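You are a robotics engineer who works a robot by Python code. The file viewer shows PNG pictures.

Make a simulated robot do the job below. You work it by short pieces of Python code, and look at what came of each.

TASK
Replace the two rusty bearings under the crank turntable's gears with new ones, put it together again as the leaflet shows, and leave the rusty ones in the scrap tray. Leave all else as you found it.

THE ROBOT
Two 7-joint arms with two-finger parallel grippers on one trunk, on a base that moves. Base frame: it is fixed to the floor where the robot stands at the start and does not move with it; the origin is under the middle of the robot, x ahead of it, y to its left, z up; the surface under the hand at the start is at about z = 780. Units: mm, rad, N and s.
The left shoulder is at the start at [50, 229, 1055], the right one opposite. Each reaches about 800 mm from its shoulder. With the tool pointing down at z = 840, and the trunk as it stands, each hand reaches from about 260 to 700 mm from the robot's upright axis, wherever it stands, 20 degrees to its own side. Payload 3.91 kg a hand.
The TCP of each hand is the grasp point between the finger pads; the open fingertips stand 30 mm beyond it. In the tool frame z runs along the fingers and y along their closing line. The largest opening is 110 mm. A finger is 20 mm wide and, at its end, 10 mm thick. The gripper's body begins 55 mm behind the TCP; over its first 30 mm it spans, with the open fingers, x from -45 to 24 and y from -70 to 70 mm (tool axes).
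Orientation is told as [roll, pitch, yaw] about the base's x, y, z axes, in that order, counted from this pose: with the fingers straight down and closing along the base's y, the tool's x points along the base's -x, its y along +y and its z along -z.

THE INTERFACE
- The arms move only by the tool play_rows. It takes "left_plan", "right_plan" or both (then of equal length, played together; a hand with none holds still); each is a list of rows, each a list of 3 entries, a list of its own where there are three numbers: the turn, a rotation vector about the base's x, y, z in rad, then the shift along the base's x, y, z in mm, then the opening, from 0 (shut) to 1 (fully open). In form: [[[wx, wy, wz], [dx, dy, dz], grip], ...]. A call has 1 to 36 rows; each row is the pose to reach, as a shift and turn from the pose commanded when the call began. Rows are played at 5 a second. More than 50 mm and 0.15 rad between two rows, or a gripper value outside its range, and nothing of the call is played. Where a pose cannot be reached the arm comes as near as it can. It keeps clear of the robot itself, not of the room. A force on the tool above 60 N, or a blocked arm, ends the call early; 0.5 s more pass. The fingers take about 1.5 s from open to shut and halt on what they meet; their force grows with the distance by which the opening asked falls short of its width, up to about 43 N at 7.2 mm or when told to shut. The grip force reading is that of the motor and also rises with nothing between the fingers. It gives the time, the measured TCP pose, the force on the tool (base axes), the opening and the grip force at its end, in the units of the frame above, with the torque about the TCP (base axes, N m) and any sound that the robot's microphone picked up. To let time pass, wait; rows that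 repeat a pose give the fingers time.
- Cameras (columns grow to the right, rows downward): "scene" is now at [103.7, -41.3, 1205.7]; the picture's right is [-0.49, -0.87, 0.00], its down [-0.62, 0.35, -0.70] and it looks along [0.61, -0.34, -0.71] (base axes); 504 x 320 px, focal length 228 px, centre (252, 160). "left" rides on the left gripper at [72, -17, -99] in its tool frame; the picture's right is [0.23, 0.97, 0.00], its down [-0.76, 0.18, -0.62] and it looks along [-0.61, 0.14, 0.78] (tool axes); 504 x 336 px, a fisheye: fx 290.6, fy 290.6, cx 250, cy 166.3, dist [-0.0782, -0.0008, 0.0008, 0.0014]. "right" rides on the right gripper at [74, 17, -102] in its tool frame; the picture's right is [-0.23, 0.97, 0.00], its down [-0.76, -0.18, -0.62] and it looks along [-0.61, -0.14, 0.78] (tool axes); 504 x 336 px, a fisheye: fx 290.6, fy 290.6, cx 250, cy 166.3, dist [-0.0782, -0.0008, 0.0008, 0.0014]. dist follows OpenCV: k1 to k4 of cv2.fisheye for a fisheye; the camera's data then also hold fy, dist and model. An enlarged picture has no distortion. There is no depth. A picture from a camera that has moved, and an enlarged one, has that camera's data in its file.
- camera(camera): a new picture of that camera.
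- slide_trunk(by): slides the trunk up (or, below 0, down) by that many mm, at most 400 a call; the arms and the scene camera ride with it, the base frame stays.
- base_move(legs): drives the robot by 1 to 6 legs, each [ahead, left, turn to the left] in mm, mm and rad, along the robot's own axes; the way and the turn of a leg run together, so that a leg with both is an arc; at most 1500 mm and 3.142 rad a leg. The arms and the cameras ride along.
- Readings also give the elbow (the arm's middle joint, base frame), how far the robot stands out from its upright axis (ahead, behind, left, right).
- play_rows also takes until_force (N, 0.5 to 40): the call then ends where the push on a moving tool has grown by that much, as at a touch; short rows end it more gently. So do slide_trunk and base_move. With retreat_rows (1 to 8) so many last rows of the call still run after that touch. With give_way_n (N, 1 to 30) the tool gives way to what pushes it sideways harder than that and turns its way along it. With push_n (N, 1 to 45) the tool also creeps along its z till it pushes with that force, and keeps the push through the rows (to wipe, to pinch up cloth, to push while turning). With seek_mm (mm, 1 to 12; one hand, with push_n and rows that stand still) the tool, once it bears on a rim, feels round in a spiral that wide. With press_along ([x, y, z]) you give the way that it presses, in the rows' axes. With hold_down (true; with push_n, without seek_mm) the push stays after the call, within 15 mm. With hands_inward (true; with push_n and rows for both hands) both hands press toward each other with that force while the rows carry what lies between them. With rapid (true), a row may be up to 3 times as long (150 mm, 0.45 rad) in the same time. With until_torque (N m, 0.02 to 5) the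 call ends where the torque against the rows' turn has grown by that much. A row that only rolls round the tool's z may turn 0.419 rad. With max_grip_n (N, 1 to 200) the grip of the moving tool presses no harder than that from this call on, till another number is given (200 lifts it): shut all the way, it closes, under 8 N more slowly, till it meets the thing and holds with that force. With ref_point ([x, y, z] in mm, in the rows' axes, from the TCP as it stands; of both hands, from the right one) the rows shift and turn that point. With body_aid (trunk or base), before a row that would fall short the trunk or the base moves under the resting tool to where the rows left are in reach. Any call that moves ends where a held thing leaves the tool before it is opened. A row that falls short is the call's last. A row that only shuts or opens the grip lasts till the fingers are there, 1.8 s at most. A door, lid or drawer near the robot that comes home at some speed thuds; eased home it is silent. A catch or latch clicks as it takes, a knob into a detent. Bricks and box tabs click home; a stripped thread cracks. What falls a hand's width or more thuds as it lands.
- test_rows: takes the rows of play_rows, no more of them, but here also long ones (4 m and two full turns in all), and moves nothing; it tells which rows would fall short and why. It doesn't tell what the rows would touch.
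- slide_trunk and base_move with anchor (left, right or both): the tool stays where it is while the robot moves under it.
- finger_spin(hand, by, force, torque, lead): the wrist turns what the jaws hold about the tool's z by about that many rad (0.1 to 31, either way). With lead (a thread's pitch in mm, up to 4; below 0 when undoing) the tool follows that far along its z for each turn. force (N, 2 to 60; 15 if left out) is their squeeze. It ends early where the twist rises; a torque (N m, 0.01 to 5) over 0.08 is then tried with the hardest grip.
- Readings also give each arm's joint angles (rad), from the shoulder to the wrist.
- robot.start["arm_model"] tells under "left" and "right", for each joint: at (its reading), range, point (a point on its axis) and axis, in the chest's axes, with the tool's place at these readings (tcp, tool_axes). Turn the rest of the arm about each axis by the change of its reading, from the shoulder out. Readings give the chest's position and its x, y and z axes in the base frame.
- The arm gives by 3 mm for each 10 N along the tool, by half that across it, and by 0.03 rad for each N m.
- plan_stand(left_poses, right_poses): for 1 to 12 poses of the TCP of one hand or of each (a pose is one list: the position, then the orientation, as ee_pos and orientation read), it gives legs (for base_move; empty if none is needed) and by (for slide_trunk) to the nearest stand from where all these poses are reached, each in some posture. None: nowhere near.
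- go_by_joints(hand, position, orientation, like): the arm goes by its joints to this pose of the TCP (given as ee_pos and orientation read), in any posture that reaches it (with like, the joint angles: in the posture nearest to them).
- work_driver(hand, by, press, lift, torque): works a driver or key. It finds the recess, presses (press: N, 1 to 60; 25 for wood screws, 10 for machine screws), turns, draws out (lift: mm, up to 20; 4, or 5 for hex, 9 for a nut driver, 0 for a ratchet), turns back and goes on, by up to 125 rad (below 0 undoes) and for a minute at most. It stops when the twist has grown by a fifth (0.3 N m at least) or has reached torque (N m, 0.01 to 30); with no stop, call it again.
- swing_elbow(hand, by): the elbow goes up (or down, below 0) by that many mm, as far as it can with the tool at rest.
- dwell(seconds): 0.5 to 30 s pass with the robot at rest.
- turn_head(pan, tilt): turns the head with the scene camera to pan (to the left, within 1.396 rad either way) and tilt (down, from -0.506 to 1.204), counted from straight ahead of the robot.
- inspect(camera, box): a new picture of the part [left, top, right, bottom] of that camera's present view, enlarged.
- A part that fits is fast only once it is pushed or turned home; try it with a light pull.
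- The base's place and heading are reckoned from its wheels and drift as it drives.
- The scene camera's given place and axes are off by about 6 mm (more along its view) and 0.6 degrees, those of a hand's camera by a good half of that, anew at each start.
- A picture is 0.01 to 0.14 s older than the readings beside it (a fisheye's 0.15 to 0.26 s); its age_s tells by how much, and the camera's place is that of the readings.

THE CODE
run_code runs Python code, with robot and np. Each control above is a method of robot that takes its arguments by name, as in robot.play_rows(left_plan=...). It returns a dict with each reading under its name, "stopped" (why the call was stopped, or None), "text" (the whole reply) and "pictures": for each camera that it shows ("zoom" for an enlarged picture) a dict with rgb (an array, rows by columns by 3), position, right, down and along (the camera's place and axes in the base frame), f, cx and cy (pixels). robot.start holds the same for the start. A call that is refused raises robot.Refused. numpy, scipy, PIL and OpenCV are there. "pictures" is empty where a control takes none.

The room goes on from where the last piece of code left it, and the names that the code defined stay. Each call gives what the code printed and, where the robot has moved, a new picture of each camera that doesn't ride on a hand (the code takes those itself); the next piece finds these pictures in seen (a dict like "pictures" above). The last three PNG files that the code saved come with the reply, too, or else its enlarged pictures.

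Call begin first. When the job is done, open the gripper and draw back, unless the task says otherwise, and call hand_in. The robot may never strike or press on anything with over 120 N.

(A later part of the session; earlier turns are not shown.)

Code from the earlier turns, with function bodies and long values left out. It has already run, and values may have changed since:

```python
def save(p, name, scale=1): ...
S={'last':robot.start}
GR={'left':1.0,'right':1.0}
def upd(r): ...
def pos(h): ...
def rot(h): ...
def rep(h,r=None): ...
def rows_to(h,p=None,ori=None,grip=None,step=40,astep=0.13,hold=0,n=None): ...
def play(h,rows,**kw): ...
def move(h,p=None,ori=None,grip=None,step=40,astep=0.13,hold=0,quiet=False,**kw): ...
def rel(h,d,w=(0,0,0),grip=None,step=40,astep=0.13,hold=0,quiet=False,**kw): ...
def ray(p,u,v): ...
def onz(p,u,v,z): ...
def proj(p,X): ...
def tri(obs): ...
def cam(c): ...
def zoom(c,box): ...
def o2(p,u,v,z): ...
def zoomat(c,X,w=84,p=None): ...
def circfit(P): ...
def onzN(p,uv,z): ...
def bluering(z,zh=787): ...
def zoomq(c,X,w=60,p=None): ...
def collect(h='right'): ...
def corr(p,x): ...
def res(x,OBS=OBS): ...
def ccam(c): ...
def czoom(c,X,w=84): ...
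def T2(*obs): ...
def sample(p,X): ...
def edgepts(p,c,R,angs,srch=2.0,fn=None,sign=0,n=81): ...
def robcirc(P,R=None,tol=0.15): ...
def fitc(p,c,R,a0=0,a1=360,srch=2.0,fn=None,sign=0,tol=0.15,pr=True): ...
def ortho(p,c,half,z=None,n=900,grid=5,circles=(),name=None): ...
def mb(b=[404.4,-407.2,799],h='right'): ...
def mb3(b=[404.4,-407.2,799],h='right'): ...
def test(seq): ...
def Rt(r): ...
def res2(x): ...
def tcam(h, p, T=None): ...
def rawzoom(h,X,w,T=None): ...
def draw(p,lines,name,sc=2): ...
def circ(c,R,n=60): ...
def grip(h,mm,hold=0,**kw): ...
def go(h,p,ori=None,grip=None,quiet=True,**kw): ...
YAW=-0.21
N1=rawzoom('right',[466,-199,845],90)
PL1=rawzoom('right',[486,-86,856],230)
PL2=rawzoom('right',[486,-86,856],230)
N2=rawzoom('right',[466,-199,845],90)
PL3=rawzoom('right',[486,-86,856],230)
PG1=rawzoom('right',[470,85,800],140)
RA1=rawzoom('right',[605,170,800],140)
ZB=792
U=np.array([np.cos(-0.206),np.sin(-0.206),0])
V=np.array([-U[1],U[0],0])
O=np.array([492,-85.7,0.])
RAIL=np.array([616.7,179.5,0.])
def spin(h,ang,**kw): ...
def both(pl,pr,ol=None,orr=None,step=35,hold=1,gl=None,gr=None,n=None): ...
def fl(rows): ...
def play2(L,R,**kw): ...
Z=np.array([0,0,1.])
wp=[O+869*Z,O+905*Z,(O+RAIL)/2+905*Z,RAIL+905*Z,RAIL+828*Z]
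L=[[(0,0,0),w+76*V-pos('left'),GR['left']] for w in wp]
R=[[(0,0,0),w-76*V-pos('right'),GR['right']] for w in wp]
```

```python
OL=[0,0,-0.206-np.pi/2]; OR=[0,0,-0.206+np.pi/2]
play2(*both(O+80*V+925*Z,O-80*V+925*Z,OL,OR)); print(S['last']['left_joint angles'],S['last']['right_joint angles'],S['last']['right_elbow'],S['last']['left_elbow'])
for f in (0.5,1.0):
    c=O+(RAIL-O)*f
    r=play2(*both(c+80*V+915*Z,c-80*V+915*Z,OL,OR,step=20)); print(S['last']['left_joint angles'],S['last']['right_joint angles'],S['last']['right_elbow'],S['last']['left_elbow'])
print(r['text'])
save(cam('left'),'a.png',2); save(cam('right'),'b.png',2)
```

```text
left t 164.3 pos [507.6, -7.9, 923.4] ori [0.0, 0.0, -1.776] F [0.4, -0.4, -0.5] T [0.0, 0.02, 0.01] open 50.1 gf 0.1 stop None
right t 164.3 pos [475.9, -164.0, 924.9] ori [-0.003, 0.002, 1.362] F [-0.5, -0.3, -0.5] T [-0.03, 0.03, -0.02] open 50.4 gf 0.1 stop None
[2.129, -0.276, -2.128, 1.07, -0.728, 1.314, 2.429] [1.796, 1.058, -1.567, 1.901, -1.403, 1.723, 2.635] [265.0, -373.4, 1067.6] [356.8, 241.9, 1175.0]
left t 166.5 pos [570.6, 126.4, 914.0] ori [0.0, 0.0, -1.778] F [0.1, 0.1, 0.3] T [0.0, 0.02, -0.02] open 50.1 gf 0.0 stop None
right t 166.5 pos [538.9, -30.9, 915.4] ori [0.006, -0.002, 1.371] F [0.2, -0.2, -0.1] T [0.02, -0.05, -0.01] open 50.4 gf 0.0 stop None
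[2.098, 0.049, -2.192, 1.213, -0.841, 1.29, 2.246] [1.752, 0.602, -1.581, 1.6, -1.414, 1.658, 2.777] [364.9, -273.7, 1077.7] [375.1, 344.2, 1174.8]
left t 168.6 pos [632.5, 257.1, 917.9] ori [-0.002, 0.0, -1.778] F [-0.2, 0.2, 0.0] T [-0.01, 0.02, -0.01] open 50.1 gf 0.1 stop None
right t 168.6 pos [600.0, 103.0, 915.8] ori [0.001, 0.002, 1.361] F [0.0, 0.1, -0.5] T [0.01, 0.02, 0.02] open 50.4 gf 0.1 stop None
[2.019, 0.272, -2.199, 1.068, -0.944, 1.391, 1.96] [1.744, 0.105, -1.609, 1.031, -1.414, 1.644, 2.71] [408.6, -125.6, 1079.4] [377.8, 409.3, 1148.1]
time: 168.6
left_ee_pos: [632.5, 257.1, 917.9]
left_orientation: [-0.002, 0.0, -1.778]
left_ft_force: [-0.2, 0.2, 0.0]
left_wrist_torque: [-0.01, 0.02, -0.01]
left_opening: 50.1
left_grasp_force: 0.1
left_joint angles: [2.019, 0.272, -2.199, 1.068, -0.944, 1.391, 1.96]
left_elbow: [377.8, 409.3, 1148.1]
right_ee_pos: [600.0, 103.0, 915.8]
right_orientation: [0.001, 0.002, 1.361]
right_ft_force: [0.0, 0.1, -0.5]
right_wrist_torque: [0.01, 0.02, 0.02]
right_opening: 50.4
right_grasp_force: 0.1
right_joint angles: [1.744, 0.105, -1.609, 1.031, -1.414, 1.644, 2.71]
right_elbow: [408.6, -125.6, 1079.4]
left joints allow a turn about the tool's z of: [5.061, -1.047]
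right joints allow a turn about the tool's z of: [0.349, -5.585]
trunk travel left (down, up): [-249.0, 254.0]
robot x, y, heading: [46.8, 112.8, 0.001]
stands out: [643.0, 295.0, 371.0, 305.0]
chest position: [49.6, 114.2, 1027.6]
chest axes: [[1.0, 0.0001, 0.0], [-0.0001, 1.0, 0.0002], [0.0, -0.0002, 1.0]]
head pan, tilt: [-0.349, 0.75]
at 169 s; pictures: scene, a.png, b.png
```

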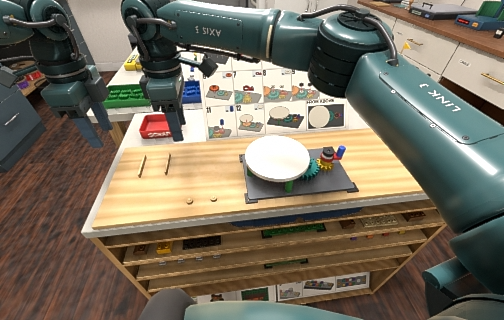

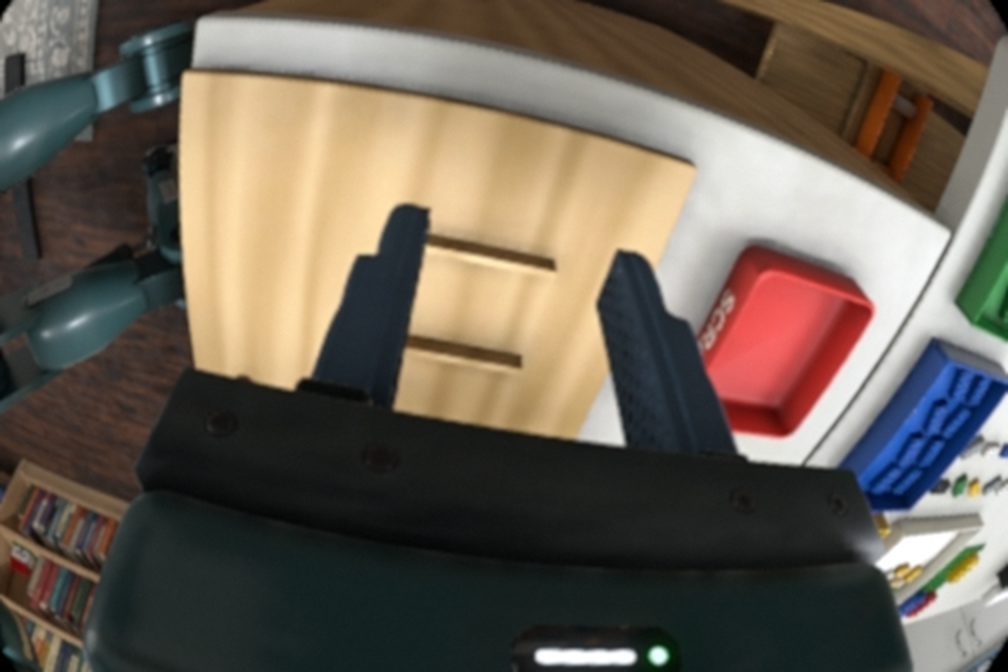

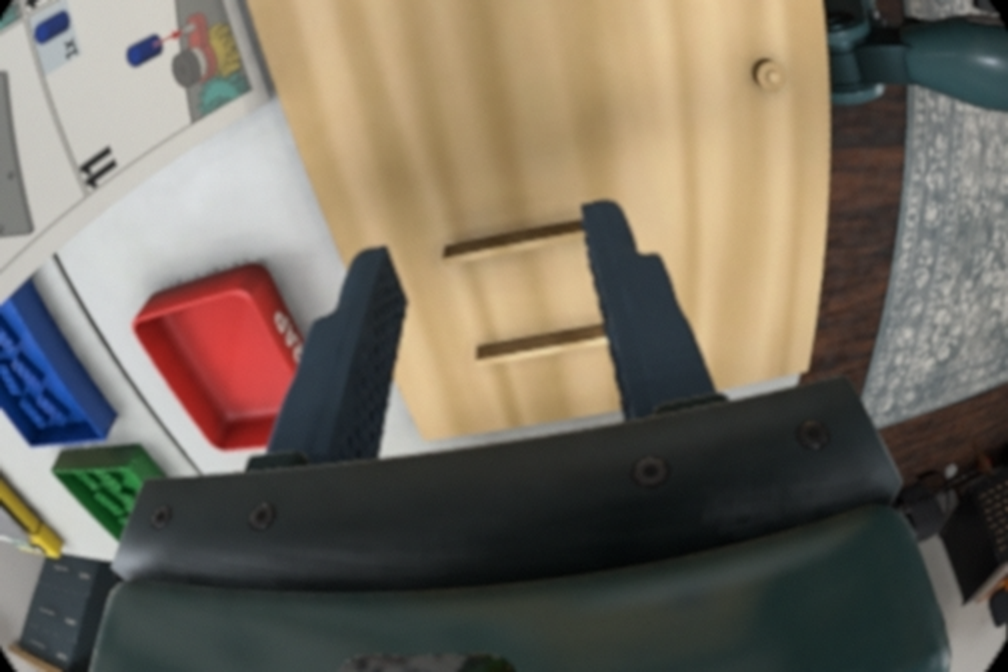

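```python
pl=cam('left'); pr=tcam('right',cam('right'))
print('tray rim', [o2(pl,u,v,805) for u,v in [(750,245),(872,305),(785,433)]], [o2(pr,u,v,805) for u,v in [(258,264),(135,320),(222,448)]])
print(T2((pl,872,305),(pr,222,448)),T2((pl,785,433),(pr,135,320)))
print('rails',o2(pr,446,257,804),o2(pr,478,358,804),o2(pl,555,268,804),o2(pl,521,366,804))
play2(*both(O+82*V+915*Z,O-82*V+915*Z,OL,OR,step=25))
r=play2(*both(O+82*V+868*Z,O-82*V+868*Z,OL,OR,step=10),until_force=5)
upd(robot.dwell(seconds=0.5))
save(cam('left'),'a.png',2); save(cam('right'),'b.png',2)
save(zoomat('scene',O+850*Z,130),'c.png',2)
```

```text
tray rim [array([745.58, 216.03, 805.  ]), array([835.44, 186.55, 805.  ]), array([813.22,  86.84, 805.  ])] [array([722.28, 103.54, 805.  ]), array([819.13,  93.99, 805.  ]), array([842.69, 200.16, 805.  ])]
(array([828.25, 192.12, 814.43]), [1.4146114610725216, 1.4146114610726372]) (array([810.04,  92.16, 810.83]), [1.438454516586403, 1.438454516586286])
rails [640.81 140.94 804.  ] [653.87 199.53 804.  ] [657.06 198.64 804.  ] [644.73 141.64 804.  ]
left t 171.5 pos [507.2, -5.3, 912.2] ori [0.0, 0.0, -1.776] F [-0.4, 0.1, 0.0] T [0.0, 0.0, -0.01] open 50.1 gf 0.1 stop None
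right t 171.5 pos [475.5, -167.4, 913.7] ori [-0.003, -0.003, 1.372] F [0.4, 0.4, -0.1] T [0.0, -0.03, 0.0] open 50.4 gf 0.0 stop None
left t 173.7 pos [510.8, -7.3, 867.7] ori [0.0, 0.0, -1.778] F [0.3, 0.7, -0.3] T [0.0, 0.01, -0.03] open 50.1 gf 0.0 stop None
right t 173.7 pos [473.8, -166.7, 868.0] ori [-0.001, 0.001, 1.36] F [0.1, 0.6, -0.2] T [-0.02, -0.03, 0.03] open 50.4 gf 0.0 stop None
at 174 s; pictures: scene, a.png, b.png, c.png
```

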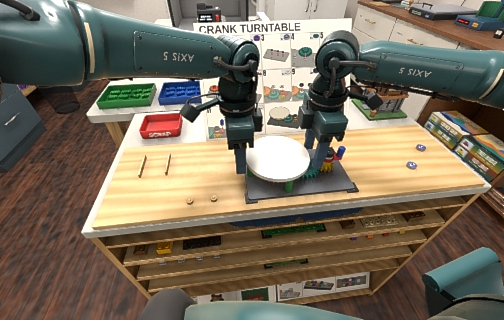

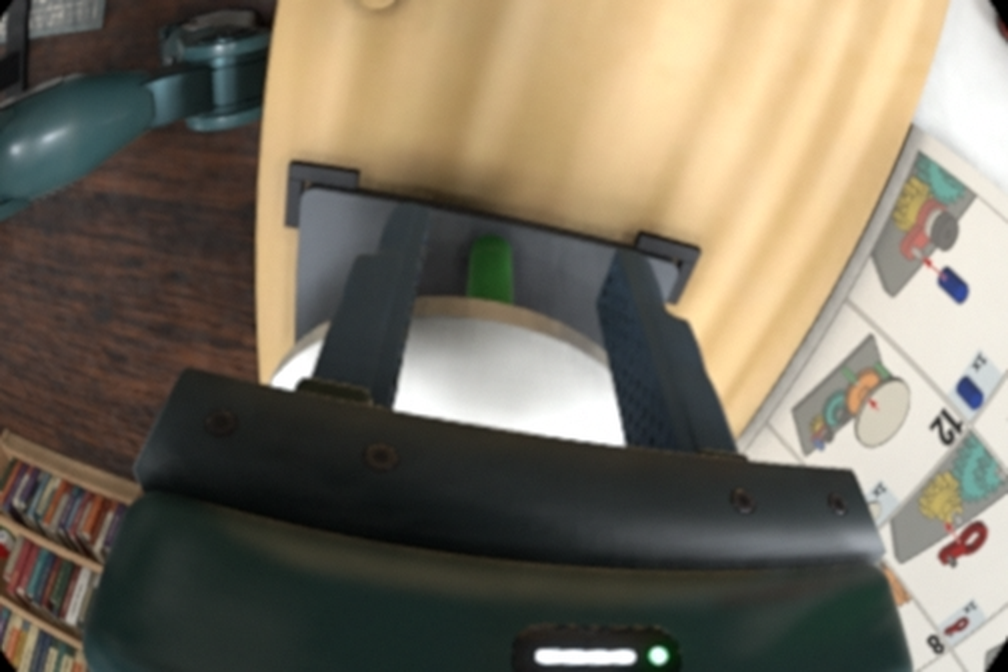

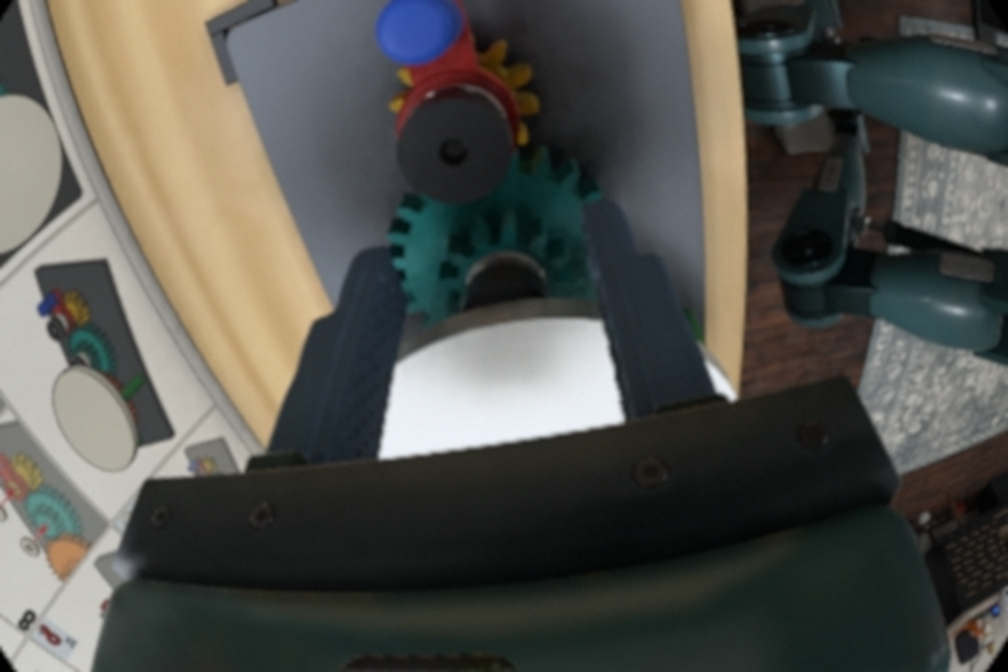

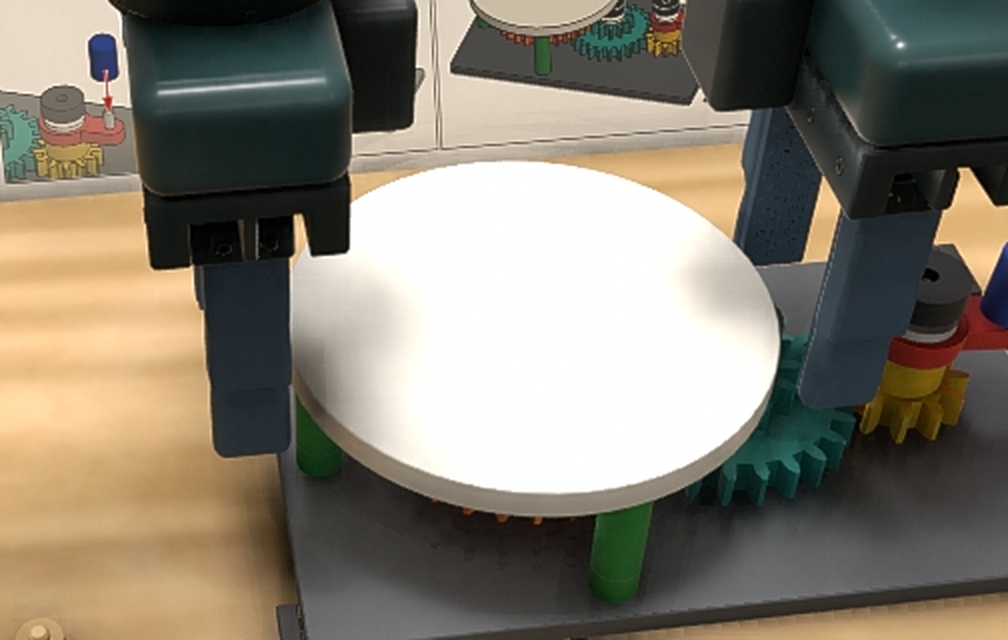

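```python
g=50/110
r=play2([[(0,0,0),-4*V,g]]*2,[[(0,0,0),4*V,g]]*2)
mid=(pos('left')-pos('right'))/2+[0,0,-18]
r=play2([[(0,0,0),(0,0,0),g]]*10,[[(0,0,0),(0,0,0),g]]*10,push_n=12,hands_inward=True,ref_point=[float(x) for x in mid])
print(r['text'])
print((pos('left')-O)@V,(pos('left')-O)@U,(pos('right')-O)@V,(pos('right')-O)@U)
```

```text
left t 174.8 pos [510.6, -10.0, 867.7] ori [0.0, 0.0, -1.776] F [-0.5, 0.6, 0.4] T [-0.01, 0.03, 0.02] open 50.1 gf 0.0 stop None
right t 174.8 pos [474.9, -163.8, 868.5] ori [-0.001, 0.001, 1.36] F [0.4, 0.1, 0.0] T [0.01, 0.03, 0.0] open 50.4 gf 0.1 stop None
left t 177.0 pos [512.2, -12.6, 869.2] ori [0.0, 0.013, -1.789] F [2.5, 12.3, 0.8] T [0.21, -0.04, -0.29] open 50.1 gf 0.7 stop None
right t 177.0 pos [476.8, -159.8, 869.6] ori [0.0, 0.011, 1.368] F [-2.5, -11.1, 1.8] T [-0.19, 0.11, 0.3] open 50.8 gf 0.0 stop None
time: 177.0
left_ee_pos: [512.2, -12.6, 869.2]
left_orientation: [0.0, 0.013, -1.789]
left_ft_force: [2.5, 12.3, 0.8]
left_mean force: [1.8, 10.55, 1.13]
left_wrist_torque: [0.21, -0.04, -0.29]
left_opening: 50.1
left_grasp_force: 0.7
left_joint angles: [1.979, -0.286, -2.093, 1.056, -0.895, 1.283, 2.485]
left_elbow: [371.6, 242.0, 1139.8]
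right_ee_pos: [476.8, -159.8, 869.6]
right_orientation: [0.0, 0.011, 1.368]
right_ft_force: [-2.5, -11.1, 1.8]
right_mean force: [-2.65, -10.34, 0.92]
right_wrist_torque: [-0.19, 0.11, 0.3]
right_opening: 50.8
right_grasp_force: 0.0
right_joint angles: [1.705, 1.058, -1.641, 1.93, -1.499, 1.602, 2.646]
right_elbow: [270.8, -373.4, 1049.1]
left joints allow a turn about the tool's z of: [5.585, -0.524]
right joints allow a turn about the tool's z of: [0.349, -5.585]
trunk travel left (down, up): [-249.0, 254.0]
robot x, y, heading: [46.8, 112.9, 0.001]
stands out: [521.0, 295.0, 295.0, 553.0]
chest position: [49.5, 114.5, 1028.2]
chest axes: [[1.0, 0.0002, 0.0002], [-0.0002, 1.0, -0.0001], [-0.0002, 0.0001, 1.0]]
head pan, tilt: [-0.349, 0.75]
75.68627302943041 4.820588648133847 -75.64239936258073 0.2782421101241412
at 177 s; pictures: scene
```

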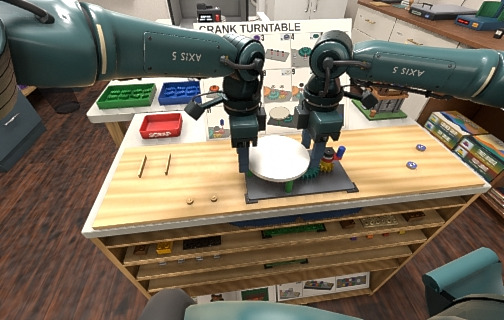

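```python
def uv(p): return np.array([(p-O)@U,(p-O)@V,p[2]])
r=play2([[(0,0,0),4*V,g]]*2,[[(0,0,0),-4*V,g]]*2)
print(uv(pos('left')),uv(pos('right')))
z=rawzoom('right',O-66*V+850*Z,150)
fitc(z,O+854.5*Z,70,-125,-80,srch=4,fn=lambda s:s[:,2],sign=-1,tol=0.2); print(z['tcp'])
draw(z,[circ(O+854.5*Z,70,120),circ(O+844.5*Z,70,120)],'a.png')
r=play2([[(0,0,0),-5*U,g]]*2,[[(0,0,0),-2*U,g]]*2)
print(uv(pos('left')),uv(pos('right')))
mid=(pos('left')-pos('right'))/2+[0,0,-18]
r=play2([[(0,0,0),(0,0,0),g]]*12,[[(0,0,0),(0,0,0),g]]*12,push_n=12,hands_inward=True,ref_point=[float(x) for x in mid])
print(uv(pos('left')),uv(pos('right')))
```

```text
left t 177.7 pos [510.1, -13.4, 868.8] ori [0.0, 0.004, -1.781] F [-0.3, 3.0, 0.1] T [0.03, -0.04, -0.04] open 50.1 gf 0.0 stop None
right t 177.7 pos [476.6, -160.1, 868.8] ori [-0.003, 0.005, 1.361] F [-1.3, -1.7, 0.6] T [-0.04, 0.01, 0.02] open 50.5 gf 0.1 stop None
[  2.93  74.47 868.8 ] [  0.14 -75.98 868.8 ]
circle [491.79 -89.83] z 854.5 R 65.53 e 0.090 14 / 23
[ 476.62 -158.52  869.06]
left t 178.3 pos [504.7, -11.7, 869.6] ori [0.002, -0.001, -1.781] F [1.7, 2.0, 0.1] T [0.01, -0.02, 0.02] open 50.2 gf 0.1 stop None
right t 178.3 pos [474.9, -159.9, 869.0] ori [-0.003, 0.003, 1.359] F [-0.2, -0.4, 0.0] T [0.0, -0.02, -0.02] open 50.4 gf 0.3 stop None
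[ -2.7   75.03 869.6 ] [ -1.56 -76.13 869.  ]
left t 180.8 pos [506.1, -13.1, 869.1] ori [-0.002, 0.015, -1.769] F [1.4, 11.8, 1.7] T [0.19, -0.03, 0.14] open 50.1 gf 0.0 stop None
right t 180.8 pos [474.6, -158.7, 869.3] ori [-0.003, 0.012, 1.348] F [-2.0, -10.2, 0.6] T [-0.15, 0.05, -0.23] open 50.4 gf 0.8 stop None
[ -1.05  73.95 869.1 ] [ -2.1  -75.02 869.3 ]
at 181 s; pictures: scene, a.png
```

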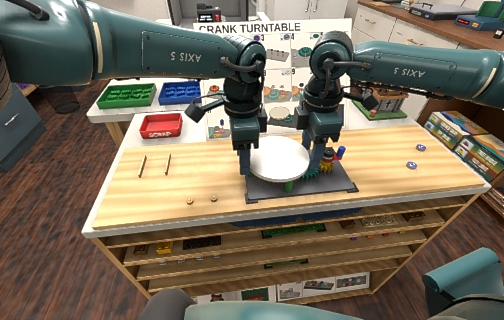

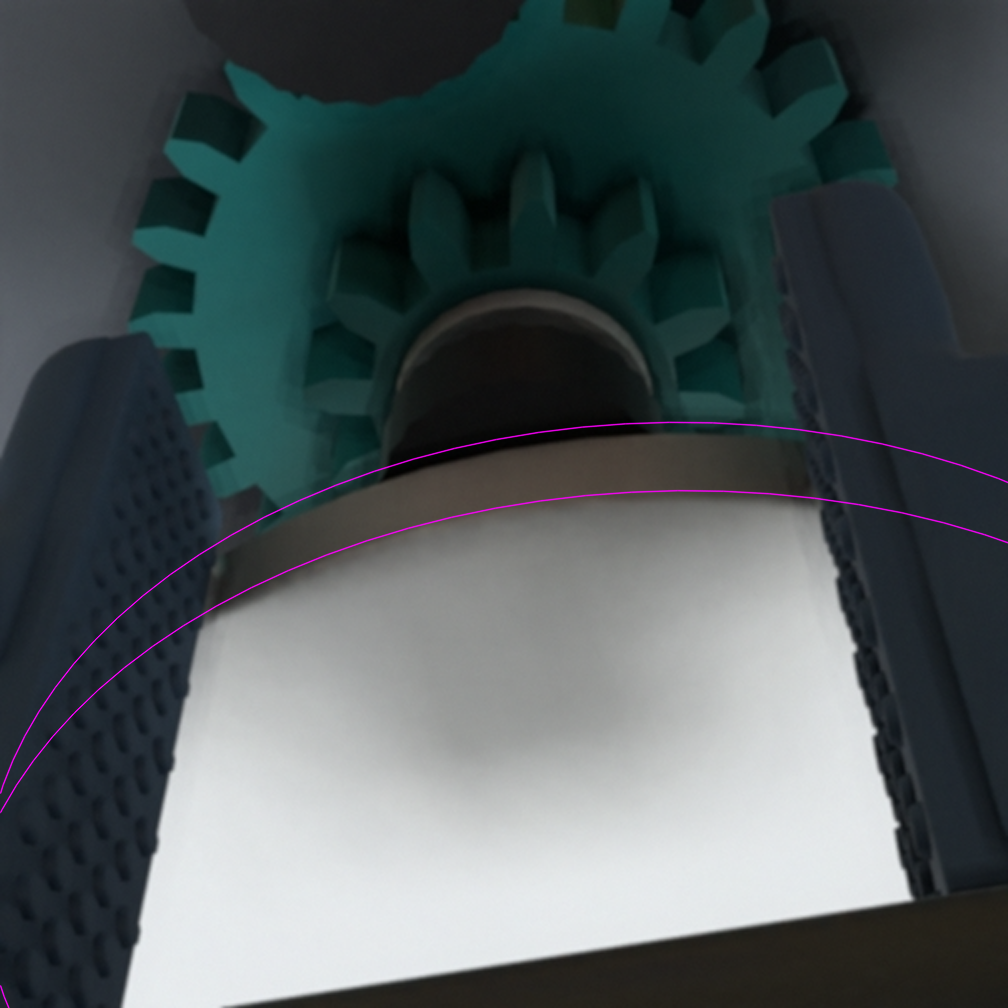

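```python
r=play2([[(0,0,0),5*V,g]]*2,[[(0,0,0),-5*V,g]]*2)
r=play2([[(0,0,0),1.2*U,g]]*2,[[(0,0,0),1.2*U,g]]*2)
mid=(pos('left')-pos('right'))/2+[0,0,-18]
r=play2([[(0,0,0),(0,0,0),g]]*12,[[(0,0,0),(0,0,0),g]]*12,push_n=14,hands_inward=True,ref_point=[float(x) for x in mid])
print(uv(pos('left')),uv(pos('right')))
```

```text
left t 181.5 pos [504.5, -12.4, 868.7] ori [0.001, 0.003, -1.778] F [0.9, 0.1, -0.9] T [0.02, 0.0, 0.05] open 50.2 gf 0.4 stop None
right t 181.5 pos [474.8, -158.6, 869.5] ori [-0.004, -0.001, 1.36] F [0.1, 0.0, 0.6] T [0.01, 0.03, 0.0] open 50.4 gf 0.0 stop None
left t 182.0 pos [505.2, -12.2, 869.9] ori [0.001, 0.001, -1.778] F [-0.1, 0.3, -0.4] T [-0.02, 0.0, -0.01] open 50.1 gf 0.0 stop None
right t 182.0 pos [475.2, -158.9, 868.5] ori [-0.004, -0.001, 1.362] F [-0.5, -0.1, 0.7] T [0.03, 0.02, 0.01] open 50.5 gf 0.1 stop None
left t 184.6 pos [506.7, -11.9, 869.5] ori [0.001, 0.017, -1.778] F [2.3, 14.0, 0.6] T [0.22, -0.06, -0.08] open 50.2 gf 0.4 stop None
right t 184.6 pos [474.3, -158.9, 868.4] ori [-0.003, 0.014, 1.357] F [-2.2, -13.3, 0.9] T [-0.18, 0.05, 0.02] open 50.5 gf 0.8 stop None
[ -0.71  75.25 869.5 ] [ -2.35 -75.27 868.4 ]
at 185 s; pictures: scene
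```

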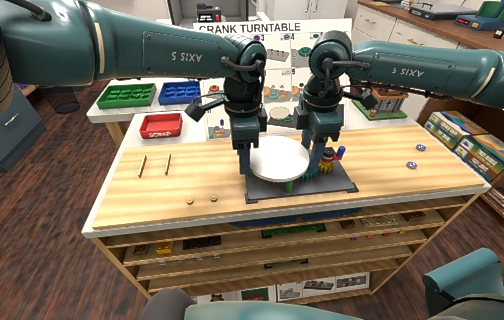

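```python
PLAT0=dict(l=pos('left'),r=pos('right'),ol=rot('left'),orr=rot('right'),zl=zoom('left',[150,60,350,260]),zr=zoom('right',[150,20,350,220]))
def carry(ds,w=None,push=14,**kw):
    mid=(pos('left')-pos('right'))/2+[0,0,-18]
    rows=[[(0,0,0) if w is None else w[i],d,g] for i,d in enumerate(ds)]
    return play2(rows,rows,push_n=push,hands_inward=True,ref_point=[float(x) for x in mid],**kw)
r=carry([(0,0,0.7*i) for i in range(1,7)]+[(0,0,4.2)]*3); print(r['text'])
save(zoomat('scene',O+850*Z,130),'c.png',2)
```

```text
left t 186.6 pos [506.4, -12.1, 872.5] ori [0.001, 0.017, -1.778] F [3.5, 14.2, -0.6] T [0.22, -0.03, -0.07] open 50.2 gf 0.5 stop None
right t 186.6 pos [474.9, -158.3, 870.7] ori [-0.002, 0.015, 1.359] F [-3.2, -13.4, 0.1] T [-0.27, 0.0, 0.01] open 50.7 gf 0.5 stop None
time: 186.6
left_ee_pos: [506.4, -12.1, 872.5]
left_orientation: [0.001, 0.017, -1.778]
left_ft_force: [3.5, 14.2, -0.6]
left_mean force: [2.9, 13.97, -0.09]
left_wrist_torque: [0.22, -0.03, -0.07]
left_opening: 50.2
left_grasp_force: 0.5
left_joint angles: [1.993, -0.281, -2.087, 1.084, -0.894, 1.279, 2.51]
left_elbow: [371.5, 243.4, 1139.1]
right_ee_pos: [474.9, -158.3, 870.7]
right_orientation: [-0.002, 0.015, 1.359]
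right_ft_force: [-3.2, -13.4, 0.1]
right_mean force: [-3.22, -13.87, -0.52]
right_wrist_torque: [-0.27, 0.0, 0.01]
right_opening: 50.7
right_grasp_force: 0.5
right_joint angles: [1.705, 1.054, -1.628, 1.936, -1.496, 1.616, 2.662]
right_elbow: [269.3, -373.2, 1052.6]
left joints allow a turn about the tool's z of: [5.585, -0.524]
right joints allow a turn about the tool's z of: [0.349, -5.585]
trunk travel left (down, up): [-249.0, 254.0]
robot x, y, heading: [46.8, 112.9, 0.001]
stands out: [516.0, 295.0, 295.0, 552.0]
chest position: [49.7, 114.4, 1028.2]
chest axes: [[1.0, 0.0002, -0.0001], [-0.0002, 1.0, 0.0], [0.0001, 0.0, 1.0]]
head pan, tilt: [-0.349, 0.75]
at 187 s; pictures: scene, c.png
```

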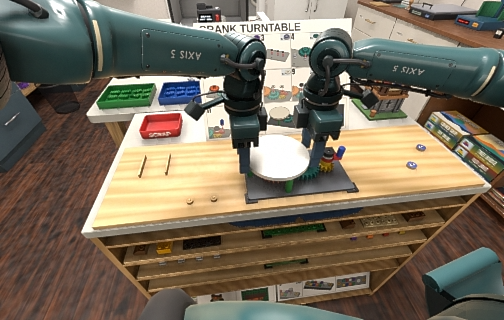

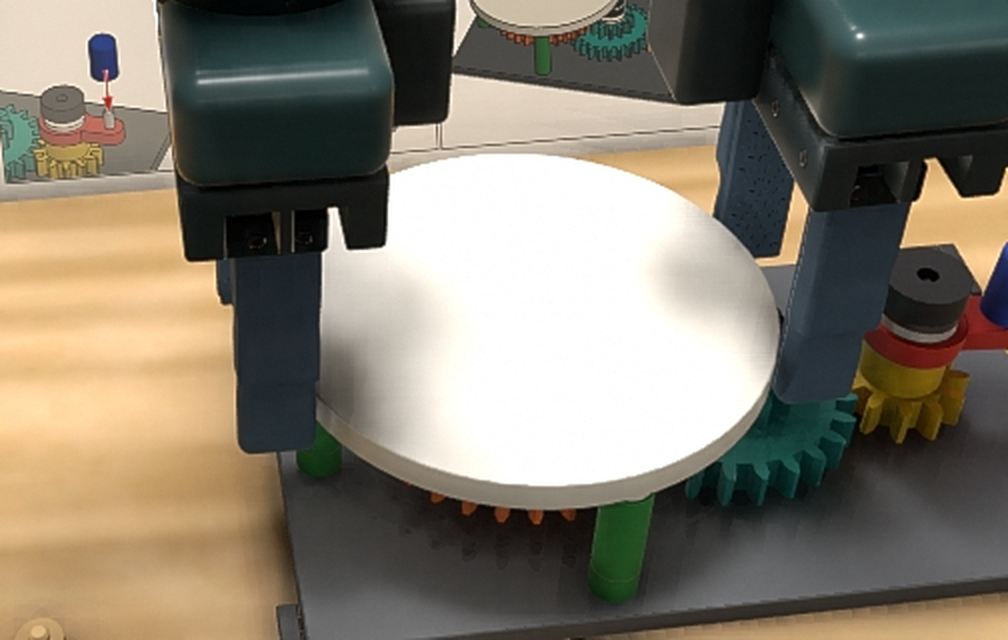

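```python
r=carry([(0,0,1.0*i) for i in range(1,11)]+[(0,0,10+3*i) for i in range(1,11)]+[(0,0,40)]*3)
print(r['left_mean force'],r['right_mean force'])
save(zoomat('scene',O+850*Z,130),'c.png',2)
save(cam('left'),'a.png',2); save(cam('right'),'b.png',2)
```

```text
left t 191.4 pos [505.8, -13.0, 912.6] ori [0.001, 0.017, -1.778] F [2.2, 13.1, 0.3] T [0.26, -0.07, -0.08] open 50.5 gf 1.6 stop None
right t 191.4 pos [475.5, -157.8, 911.3] ori [0.0, 0.013, 1.359] F [-2.1, -13.3, -0.9] T [-0.22, 0.06, 0.07] open 51.0 gf 1.3 stop None
[2.58, 13.45, -0.45] [-2.72, -13.62, -0.27]
at 191 s; pictures: scene, c.png, a.png, b.png
```

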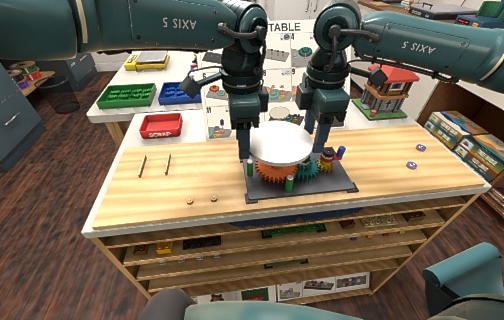

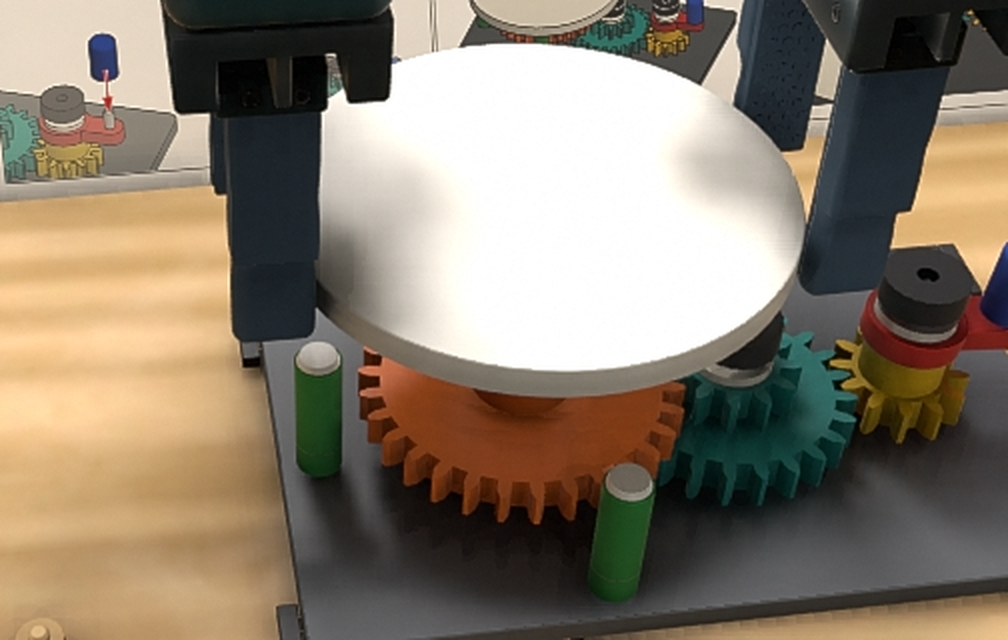

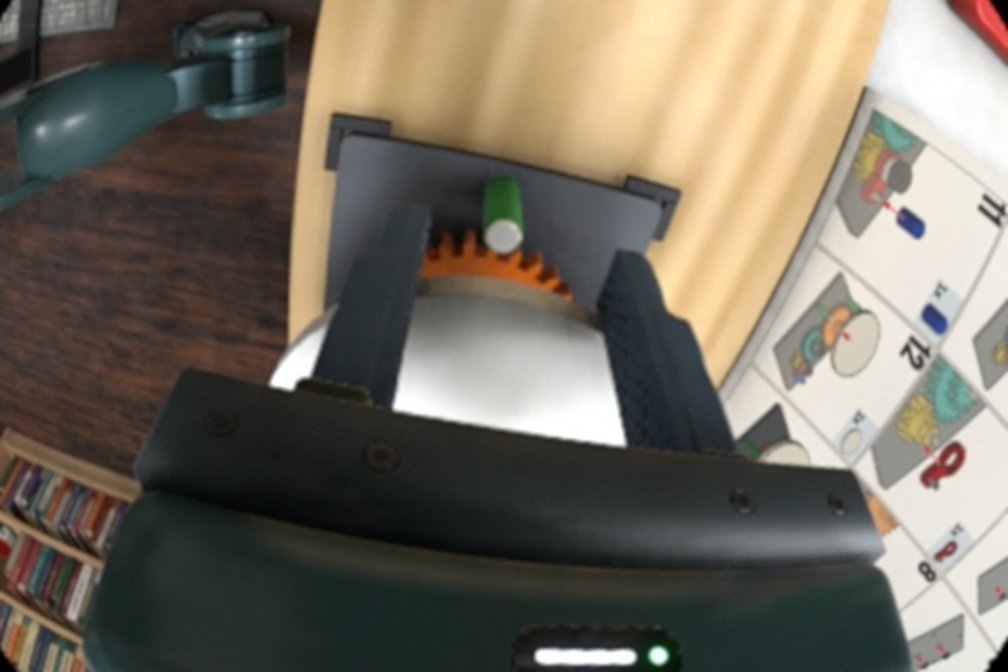

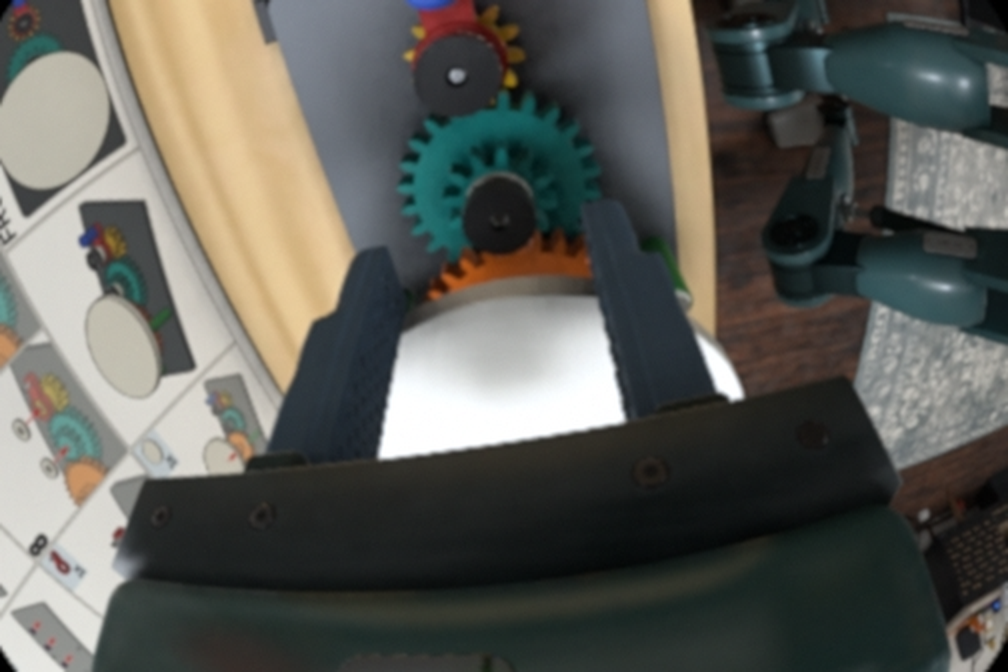

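```python
D=np.array([615.5,179.5,0])-np.array([490.6,-85.4,0])
n=30
ss=[(1-np.cos(np.pi*i/n))/2 for i in range(1,n+1)]
r=carry([D*s_ for s_ in ss]+[D]*2)
save(cam('left'),'a.png',2); save(cam('right'),'b.png',2)
upd(robot.turn_head(pan=-0.1,tilt=0.75))
save(zoomat('scene',RAIL+850*Z,130),'c.png',2)
```

```text
left t 198.2 pos [625.8, 223.6, 912.4] ori [-0.001, -0.018, -1.772] F [3.6, 13.7, -0.1] T [-0.72, 0.2, 0.04] open 50.2 gf 0.0 stop None
right t 198.2 pos [607.5, 137.5, 912.5] ori [-0.001, -0.02, 1.359] F [-3.0, -12.2, 1.2] T [0.75, -0.21, 0.1] open 50.5 gf 0.1 stop None
at 199 s; pictures: scene, a.png, b.png, c.png
```

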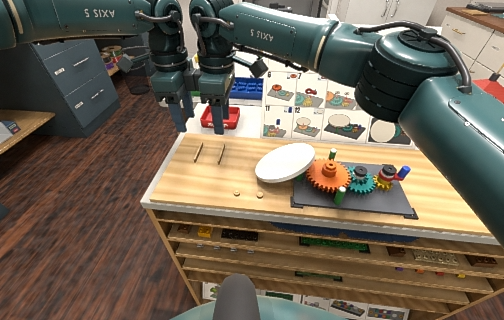

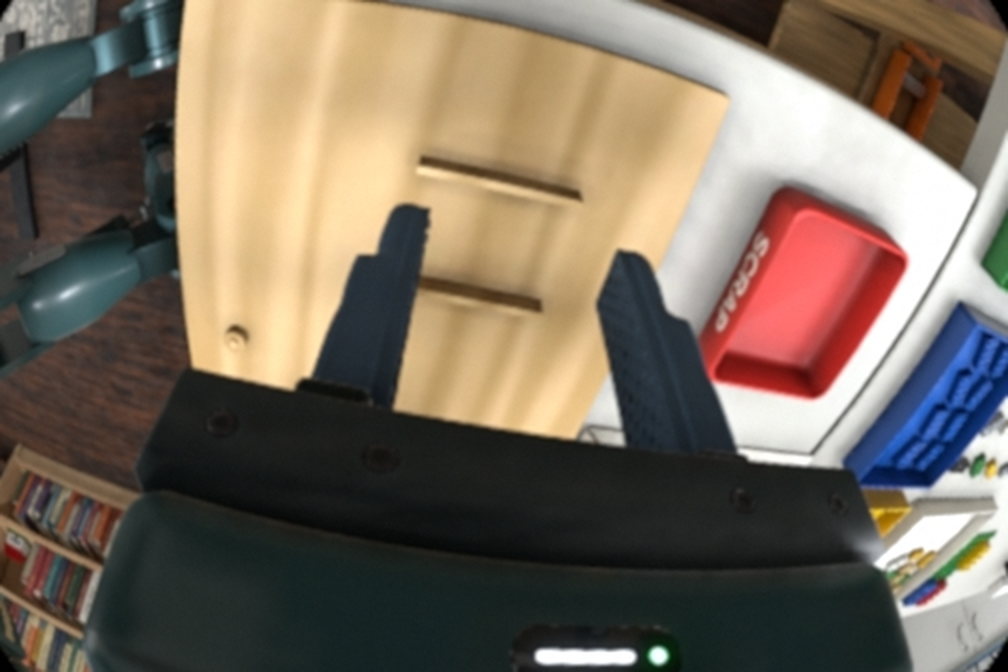

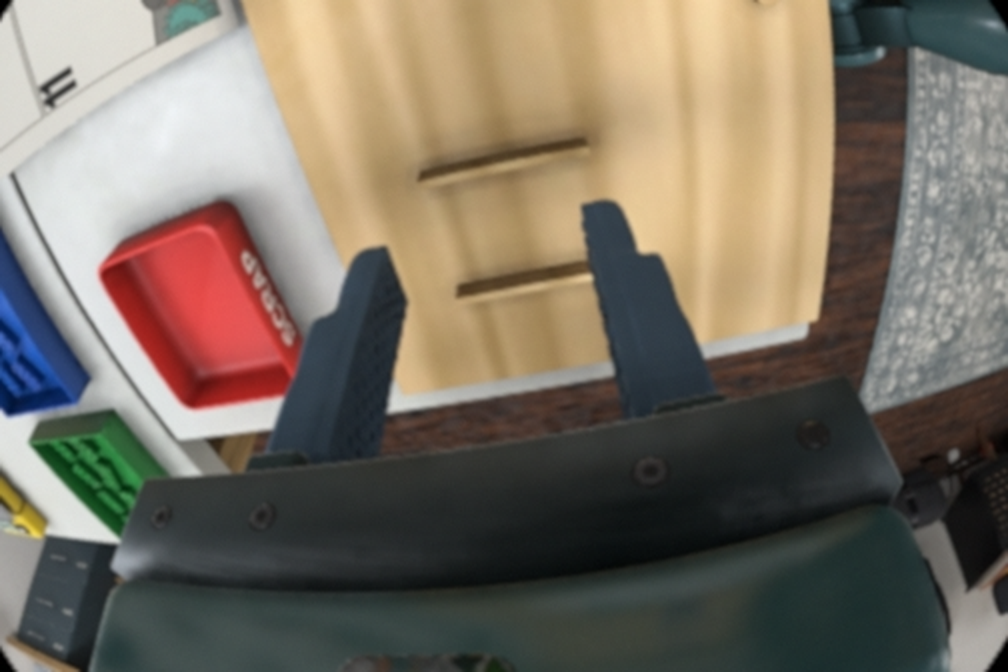

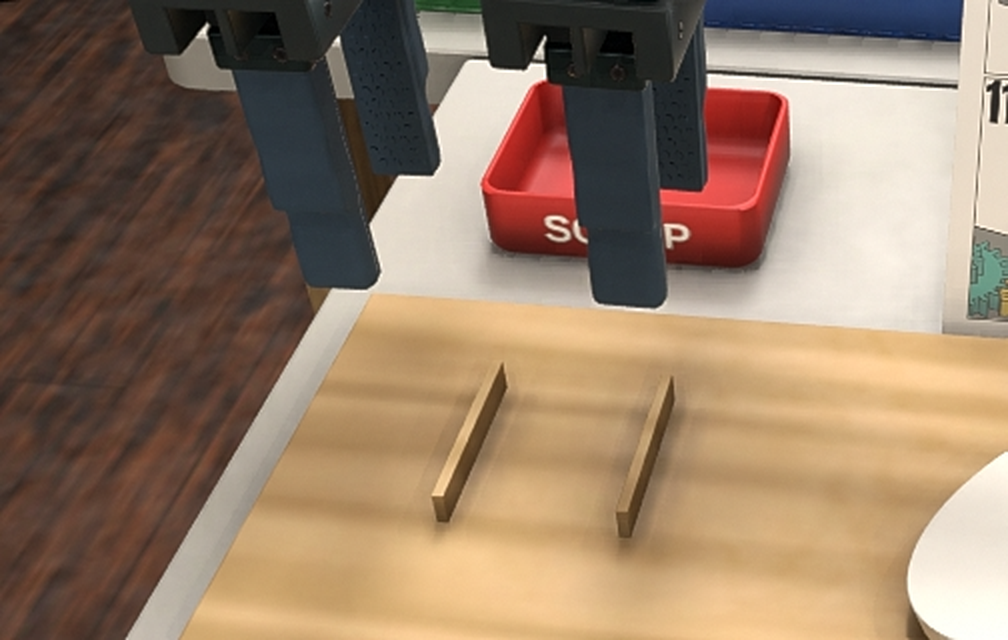

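```python
print(r['text'])
r=play2([[(0,0,0),V*10*i+Z*5*i,g] for i in range(1,7)],[[(0,0,0),-V*4*i+Z*8*i,g] for i in range(1,7)])
save(zoomat('scene',[510,-20,820],130),'c.png',2)
```

```text
time: 198.2
left_ee_pos: [625.8, 223.6, 912.4]
left_orientation: [-0.001, -0.018, -1.772]
left_ft_force: [3.6, 13.7, -0.1]
left_mean force: [4.22, 13.49, -0.57]
left_wrist_torque: [-0.72, 0.2, 0.04]
left_opening: 50.2
left_grasp_force: 0.0
left_joint angles: [1.991, 0.232, -2.138, 1.082, -0.967, 1.384, 2.042]
left_elbow: [382.3, 398.3, 1142.3]
right_ee_pos: [607.5, 137.5, 912.5]
right_orientation: [-0.001, -0.02, 1.359]
right_ft_force: [-3.0, -12.2, 1.2]
right_mean force: [-4.21, -13.29, 0.33]
right_wrist_torque: [0.75, -0.21, 0.1]
right_opening: 50.5
right_grasp_force: 0.1
right_joint angles: [1.712, -0.021, -1.566, 0.874, -1.456, 1.646, 2.686]
right_elbow: [405.8, -85.1, 1073.4]
left joints allow a turn about the tool's z of: [2.793, -1.047]
right joints allow a turn about the tool's z of: [0.349, -2.793]
trunk travel left (down, up): [-249.0, 254.0]
robot x, y, heading: [46.8, 112.9, 0.001]
stands out: [635.0, 295.0, 359.0, 295.0]
chest position: [49.7, 114.4, 1028.2]
chest axes: [[1.0, 0.0002, 0.0], [-0.0002, 1.0, 0.0], [0.0, 0.0, 1.0]]
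head pan, tilt: [-0.349, 0.75]
left t 201.0 pos [636.0, 276.5, 943.0] ori [-0.001, -0.001, -1.778] F [0.7, -0.2, 0.2] T [0.01, 0.03, 0.03] open 50.2 gf 0.0 stop None
right t 201.0 pos [601.9, 118.3, 960.8] ori [-0.001, 0.001, 1.359] F [-0.4, -0.5, -0.5] T [0.0, 0.0, 0.02] open 50.5 gf 0.0 stop None
at 201 s; pictures: scene, c.png
```

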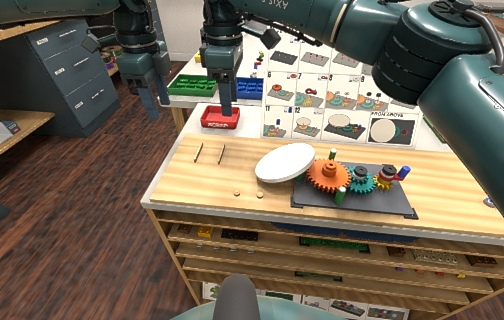

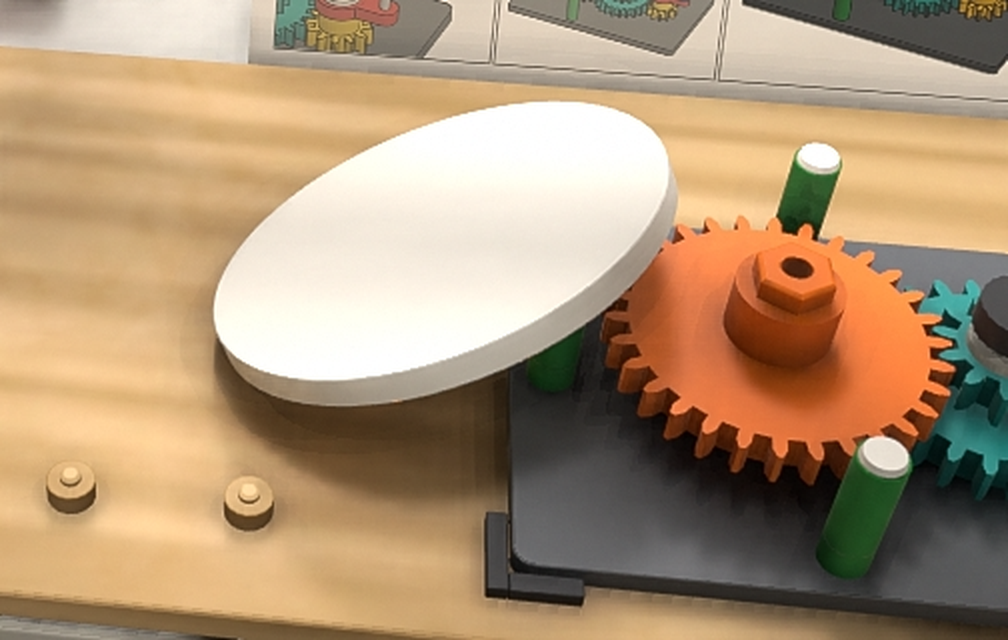

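```python
go('left',[480,330,980],None)
spin('left',-2.25,quiet=True); spin('left',-2.25,quiet=True)
go('right',[500,20,990],None)
spin('right',2.356,quiet=True); spin('right',2.356,quiet=True)
go('right',[490,10,960],[0,0,YAW],grip=1.0); rep('right')
Q1=rawzoom('right',[520,10,825],200); save(Q1,'a.png',2)
go('right',[440,130,960],[0,0,-0.6]); rep('right')
Q2=rawzoom('right',[520,10,825],180); save(Q2,'b.png',2)
go('right',[480,-100,940],[0,0,YAW]); rep('right')
Q3=rawzoom('right',[492,-86,830],170); save(Q3,'c.png',2)
```

```text
right t 214.6 pos [490.0, 9.9, 961.0] ori [0.003, 0.003, -0.213] F [-0.1, -0.4, 0.0] T [-0.01, 0.04, 0.02] open 109.8 gf 0.1 stop None
right t 216.4 pos [440.6, 128.0, 958.8] ori [-0.002, 0.003, -0.599] F [0.0, -0.2, -0.7] T [-0.03, 0.02, 0.0] open 109.8 gf 0.2 stop None
right t 218.6 pos [480.5, -98.3, 938.4] ori [-0.004, -0.007, -0.214] F [-0.3, 0.1, -0.4] T [0.0, -0.02, -0.01] open 109.8 gf 0.0 stop None
at 219 s; pictures: scene, a.png, b.png, c.png
```

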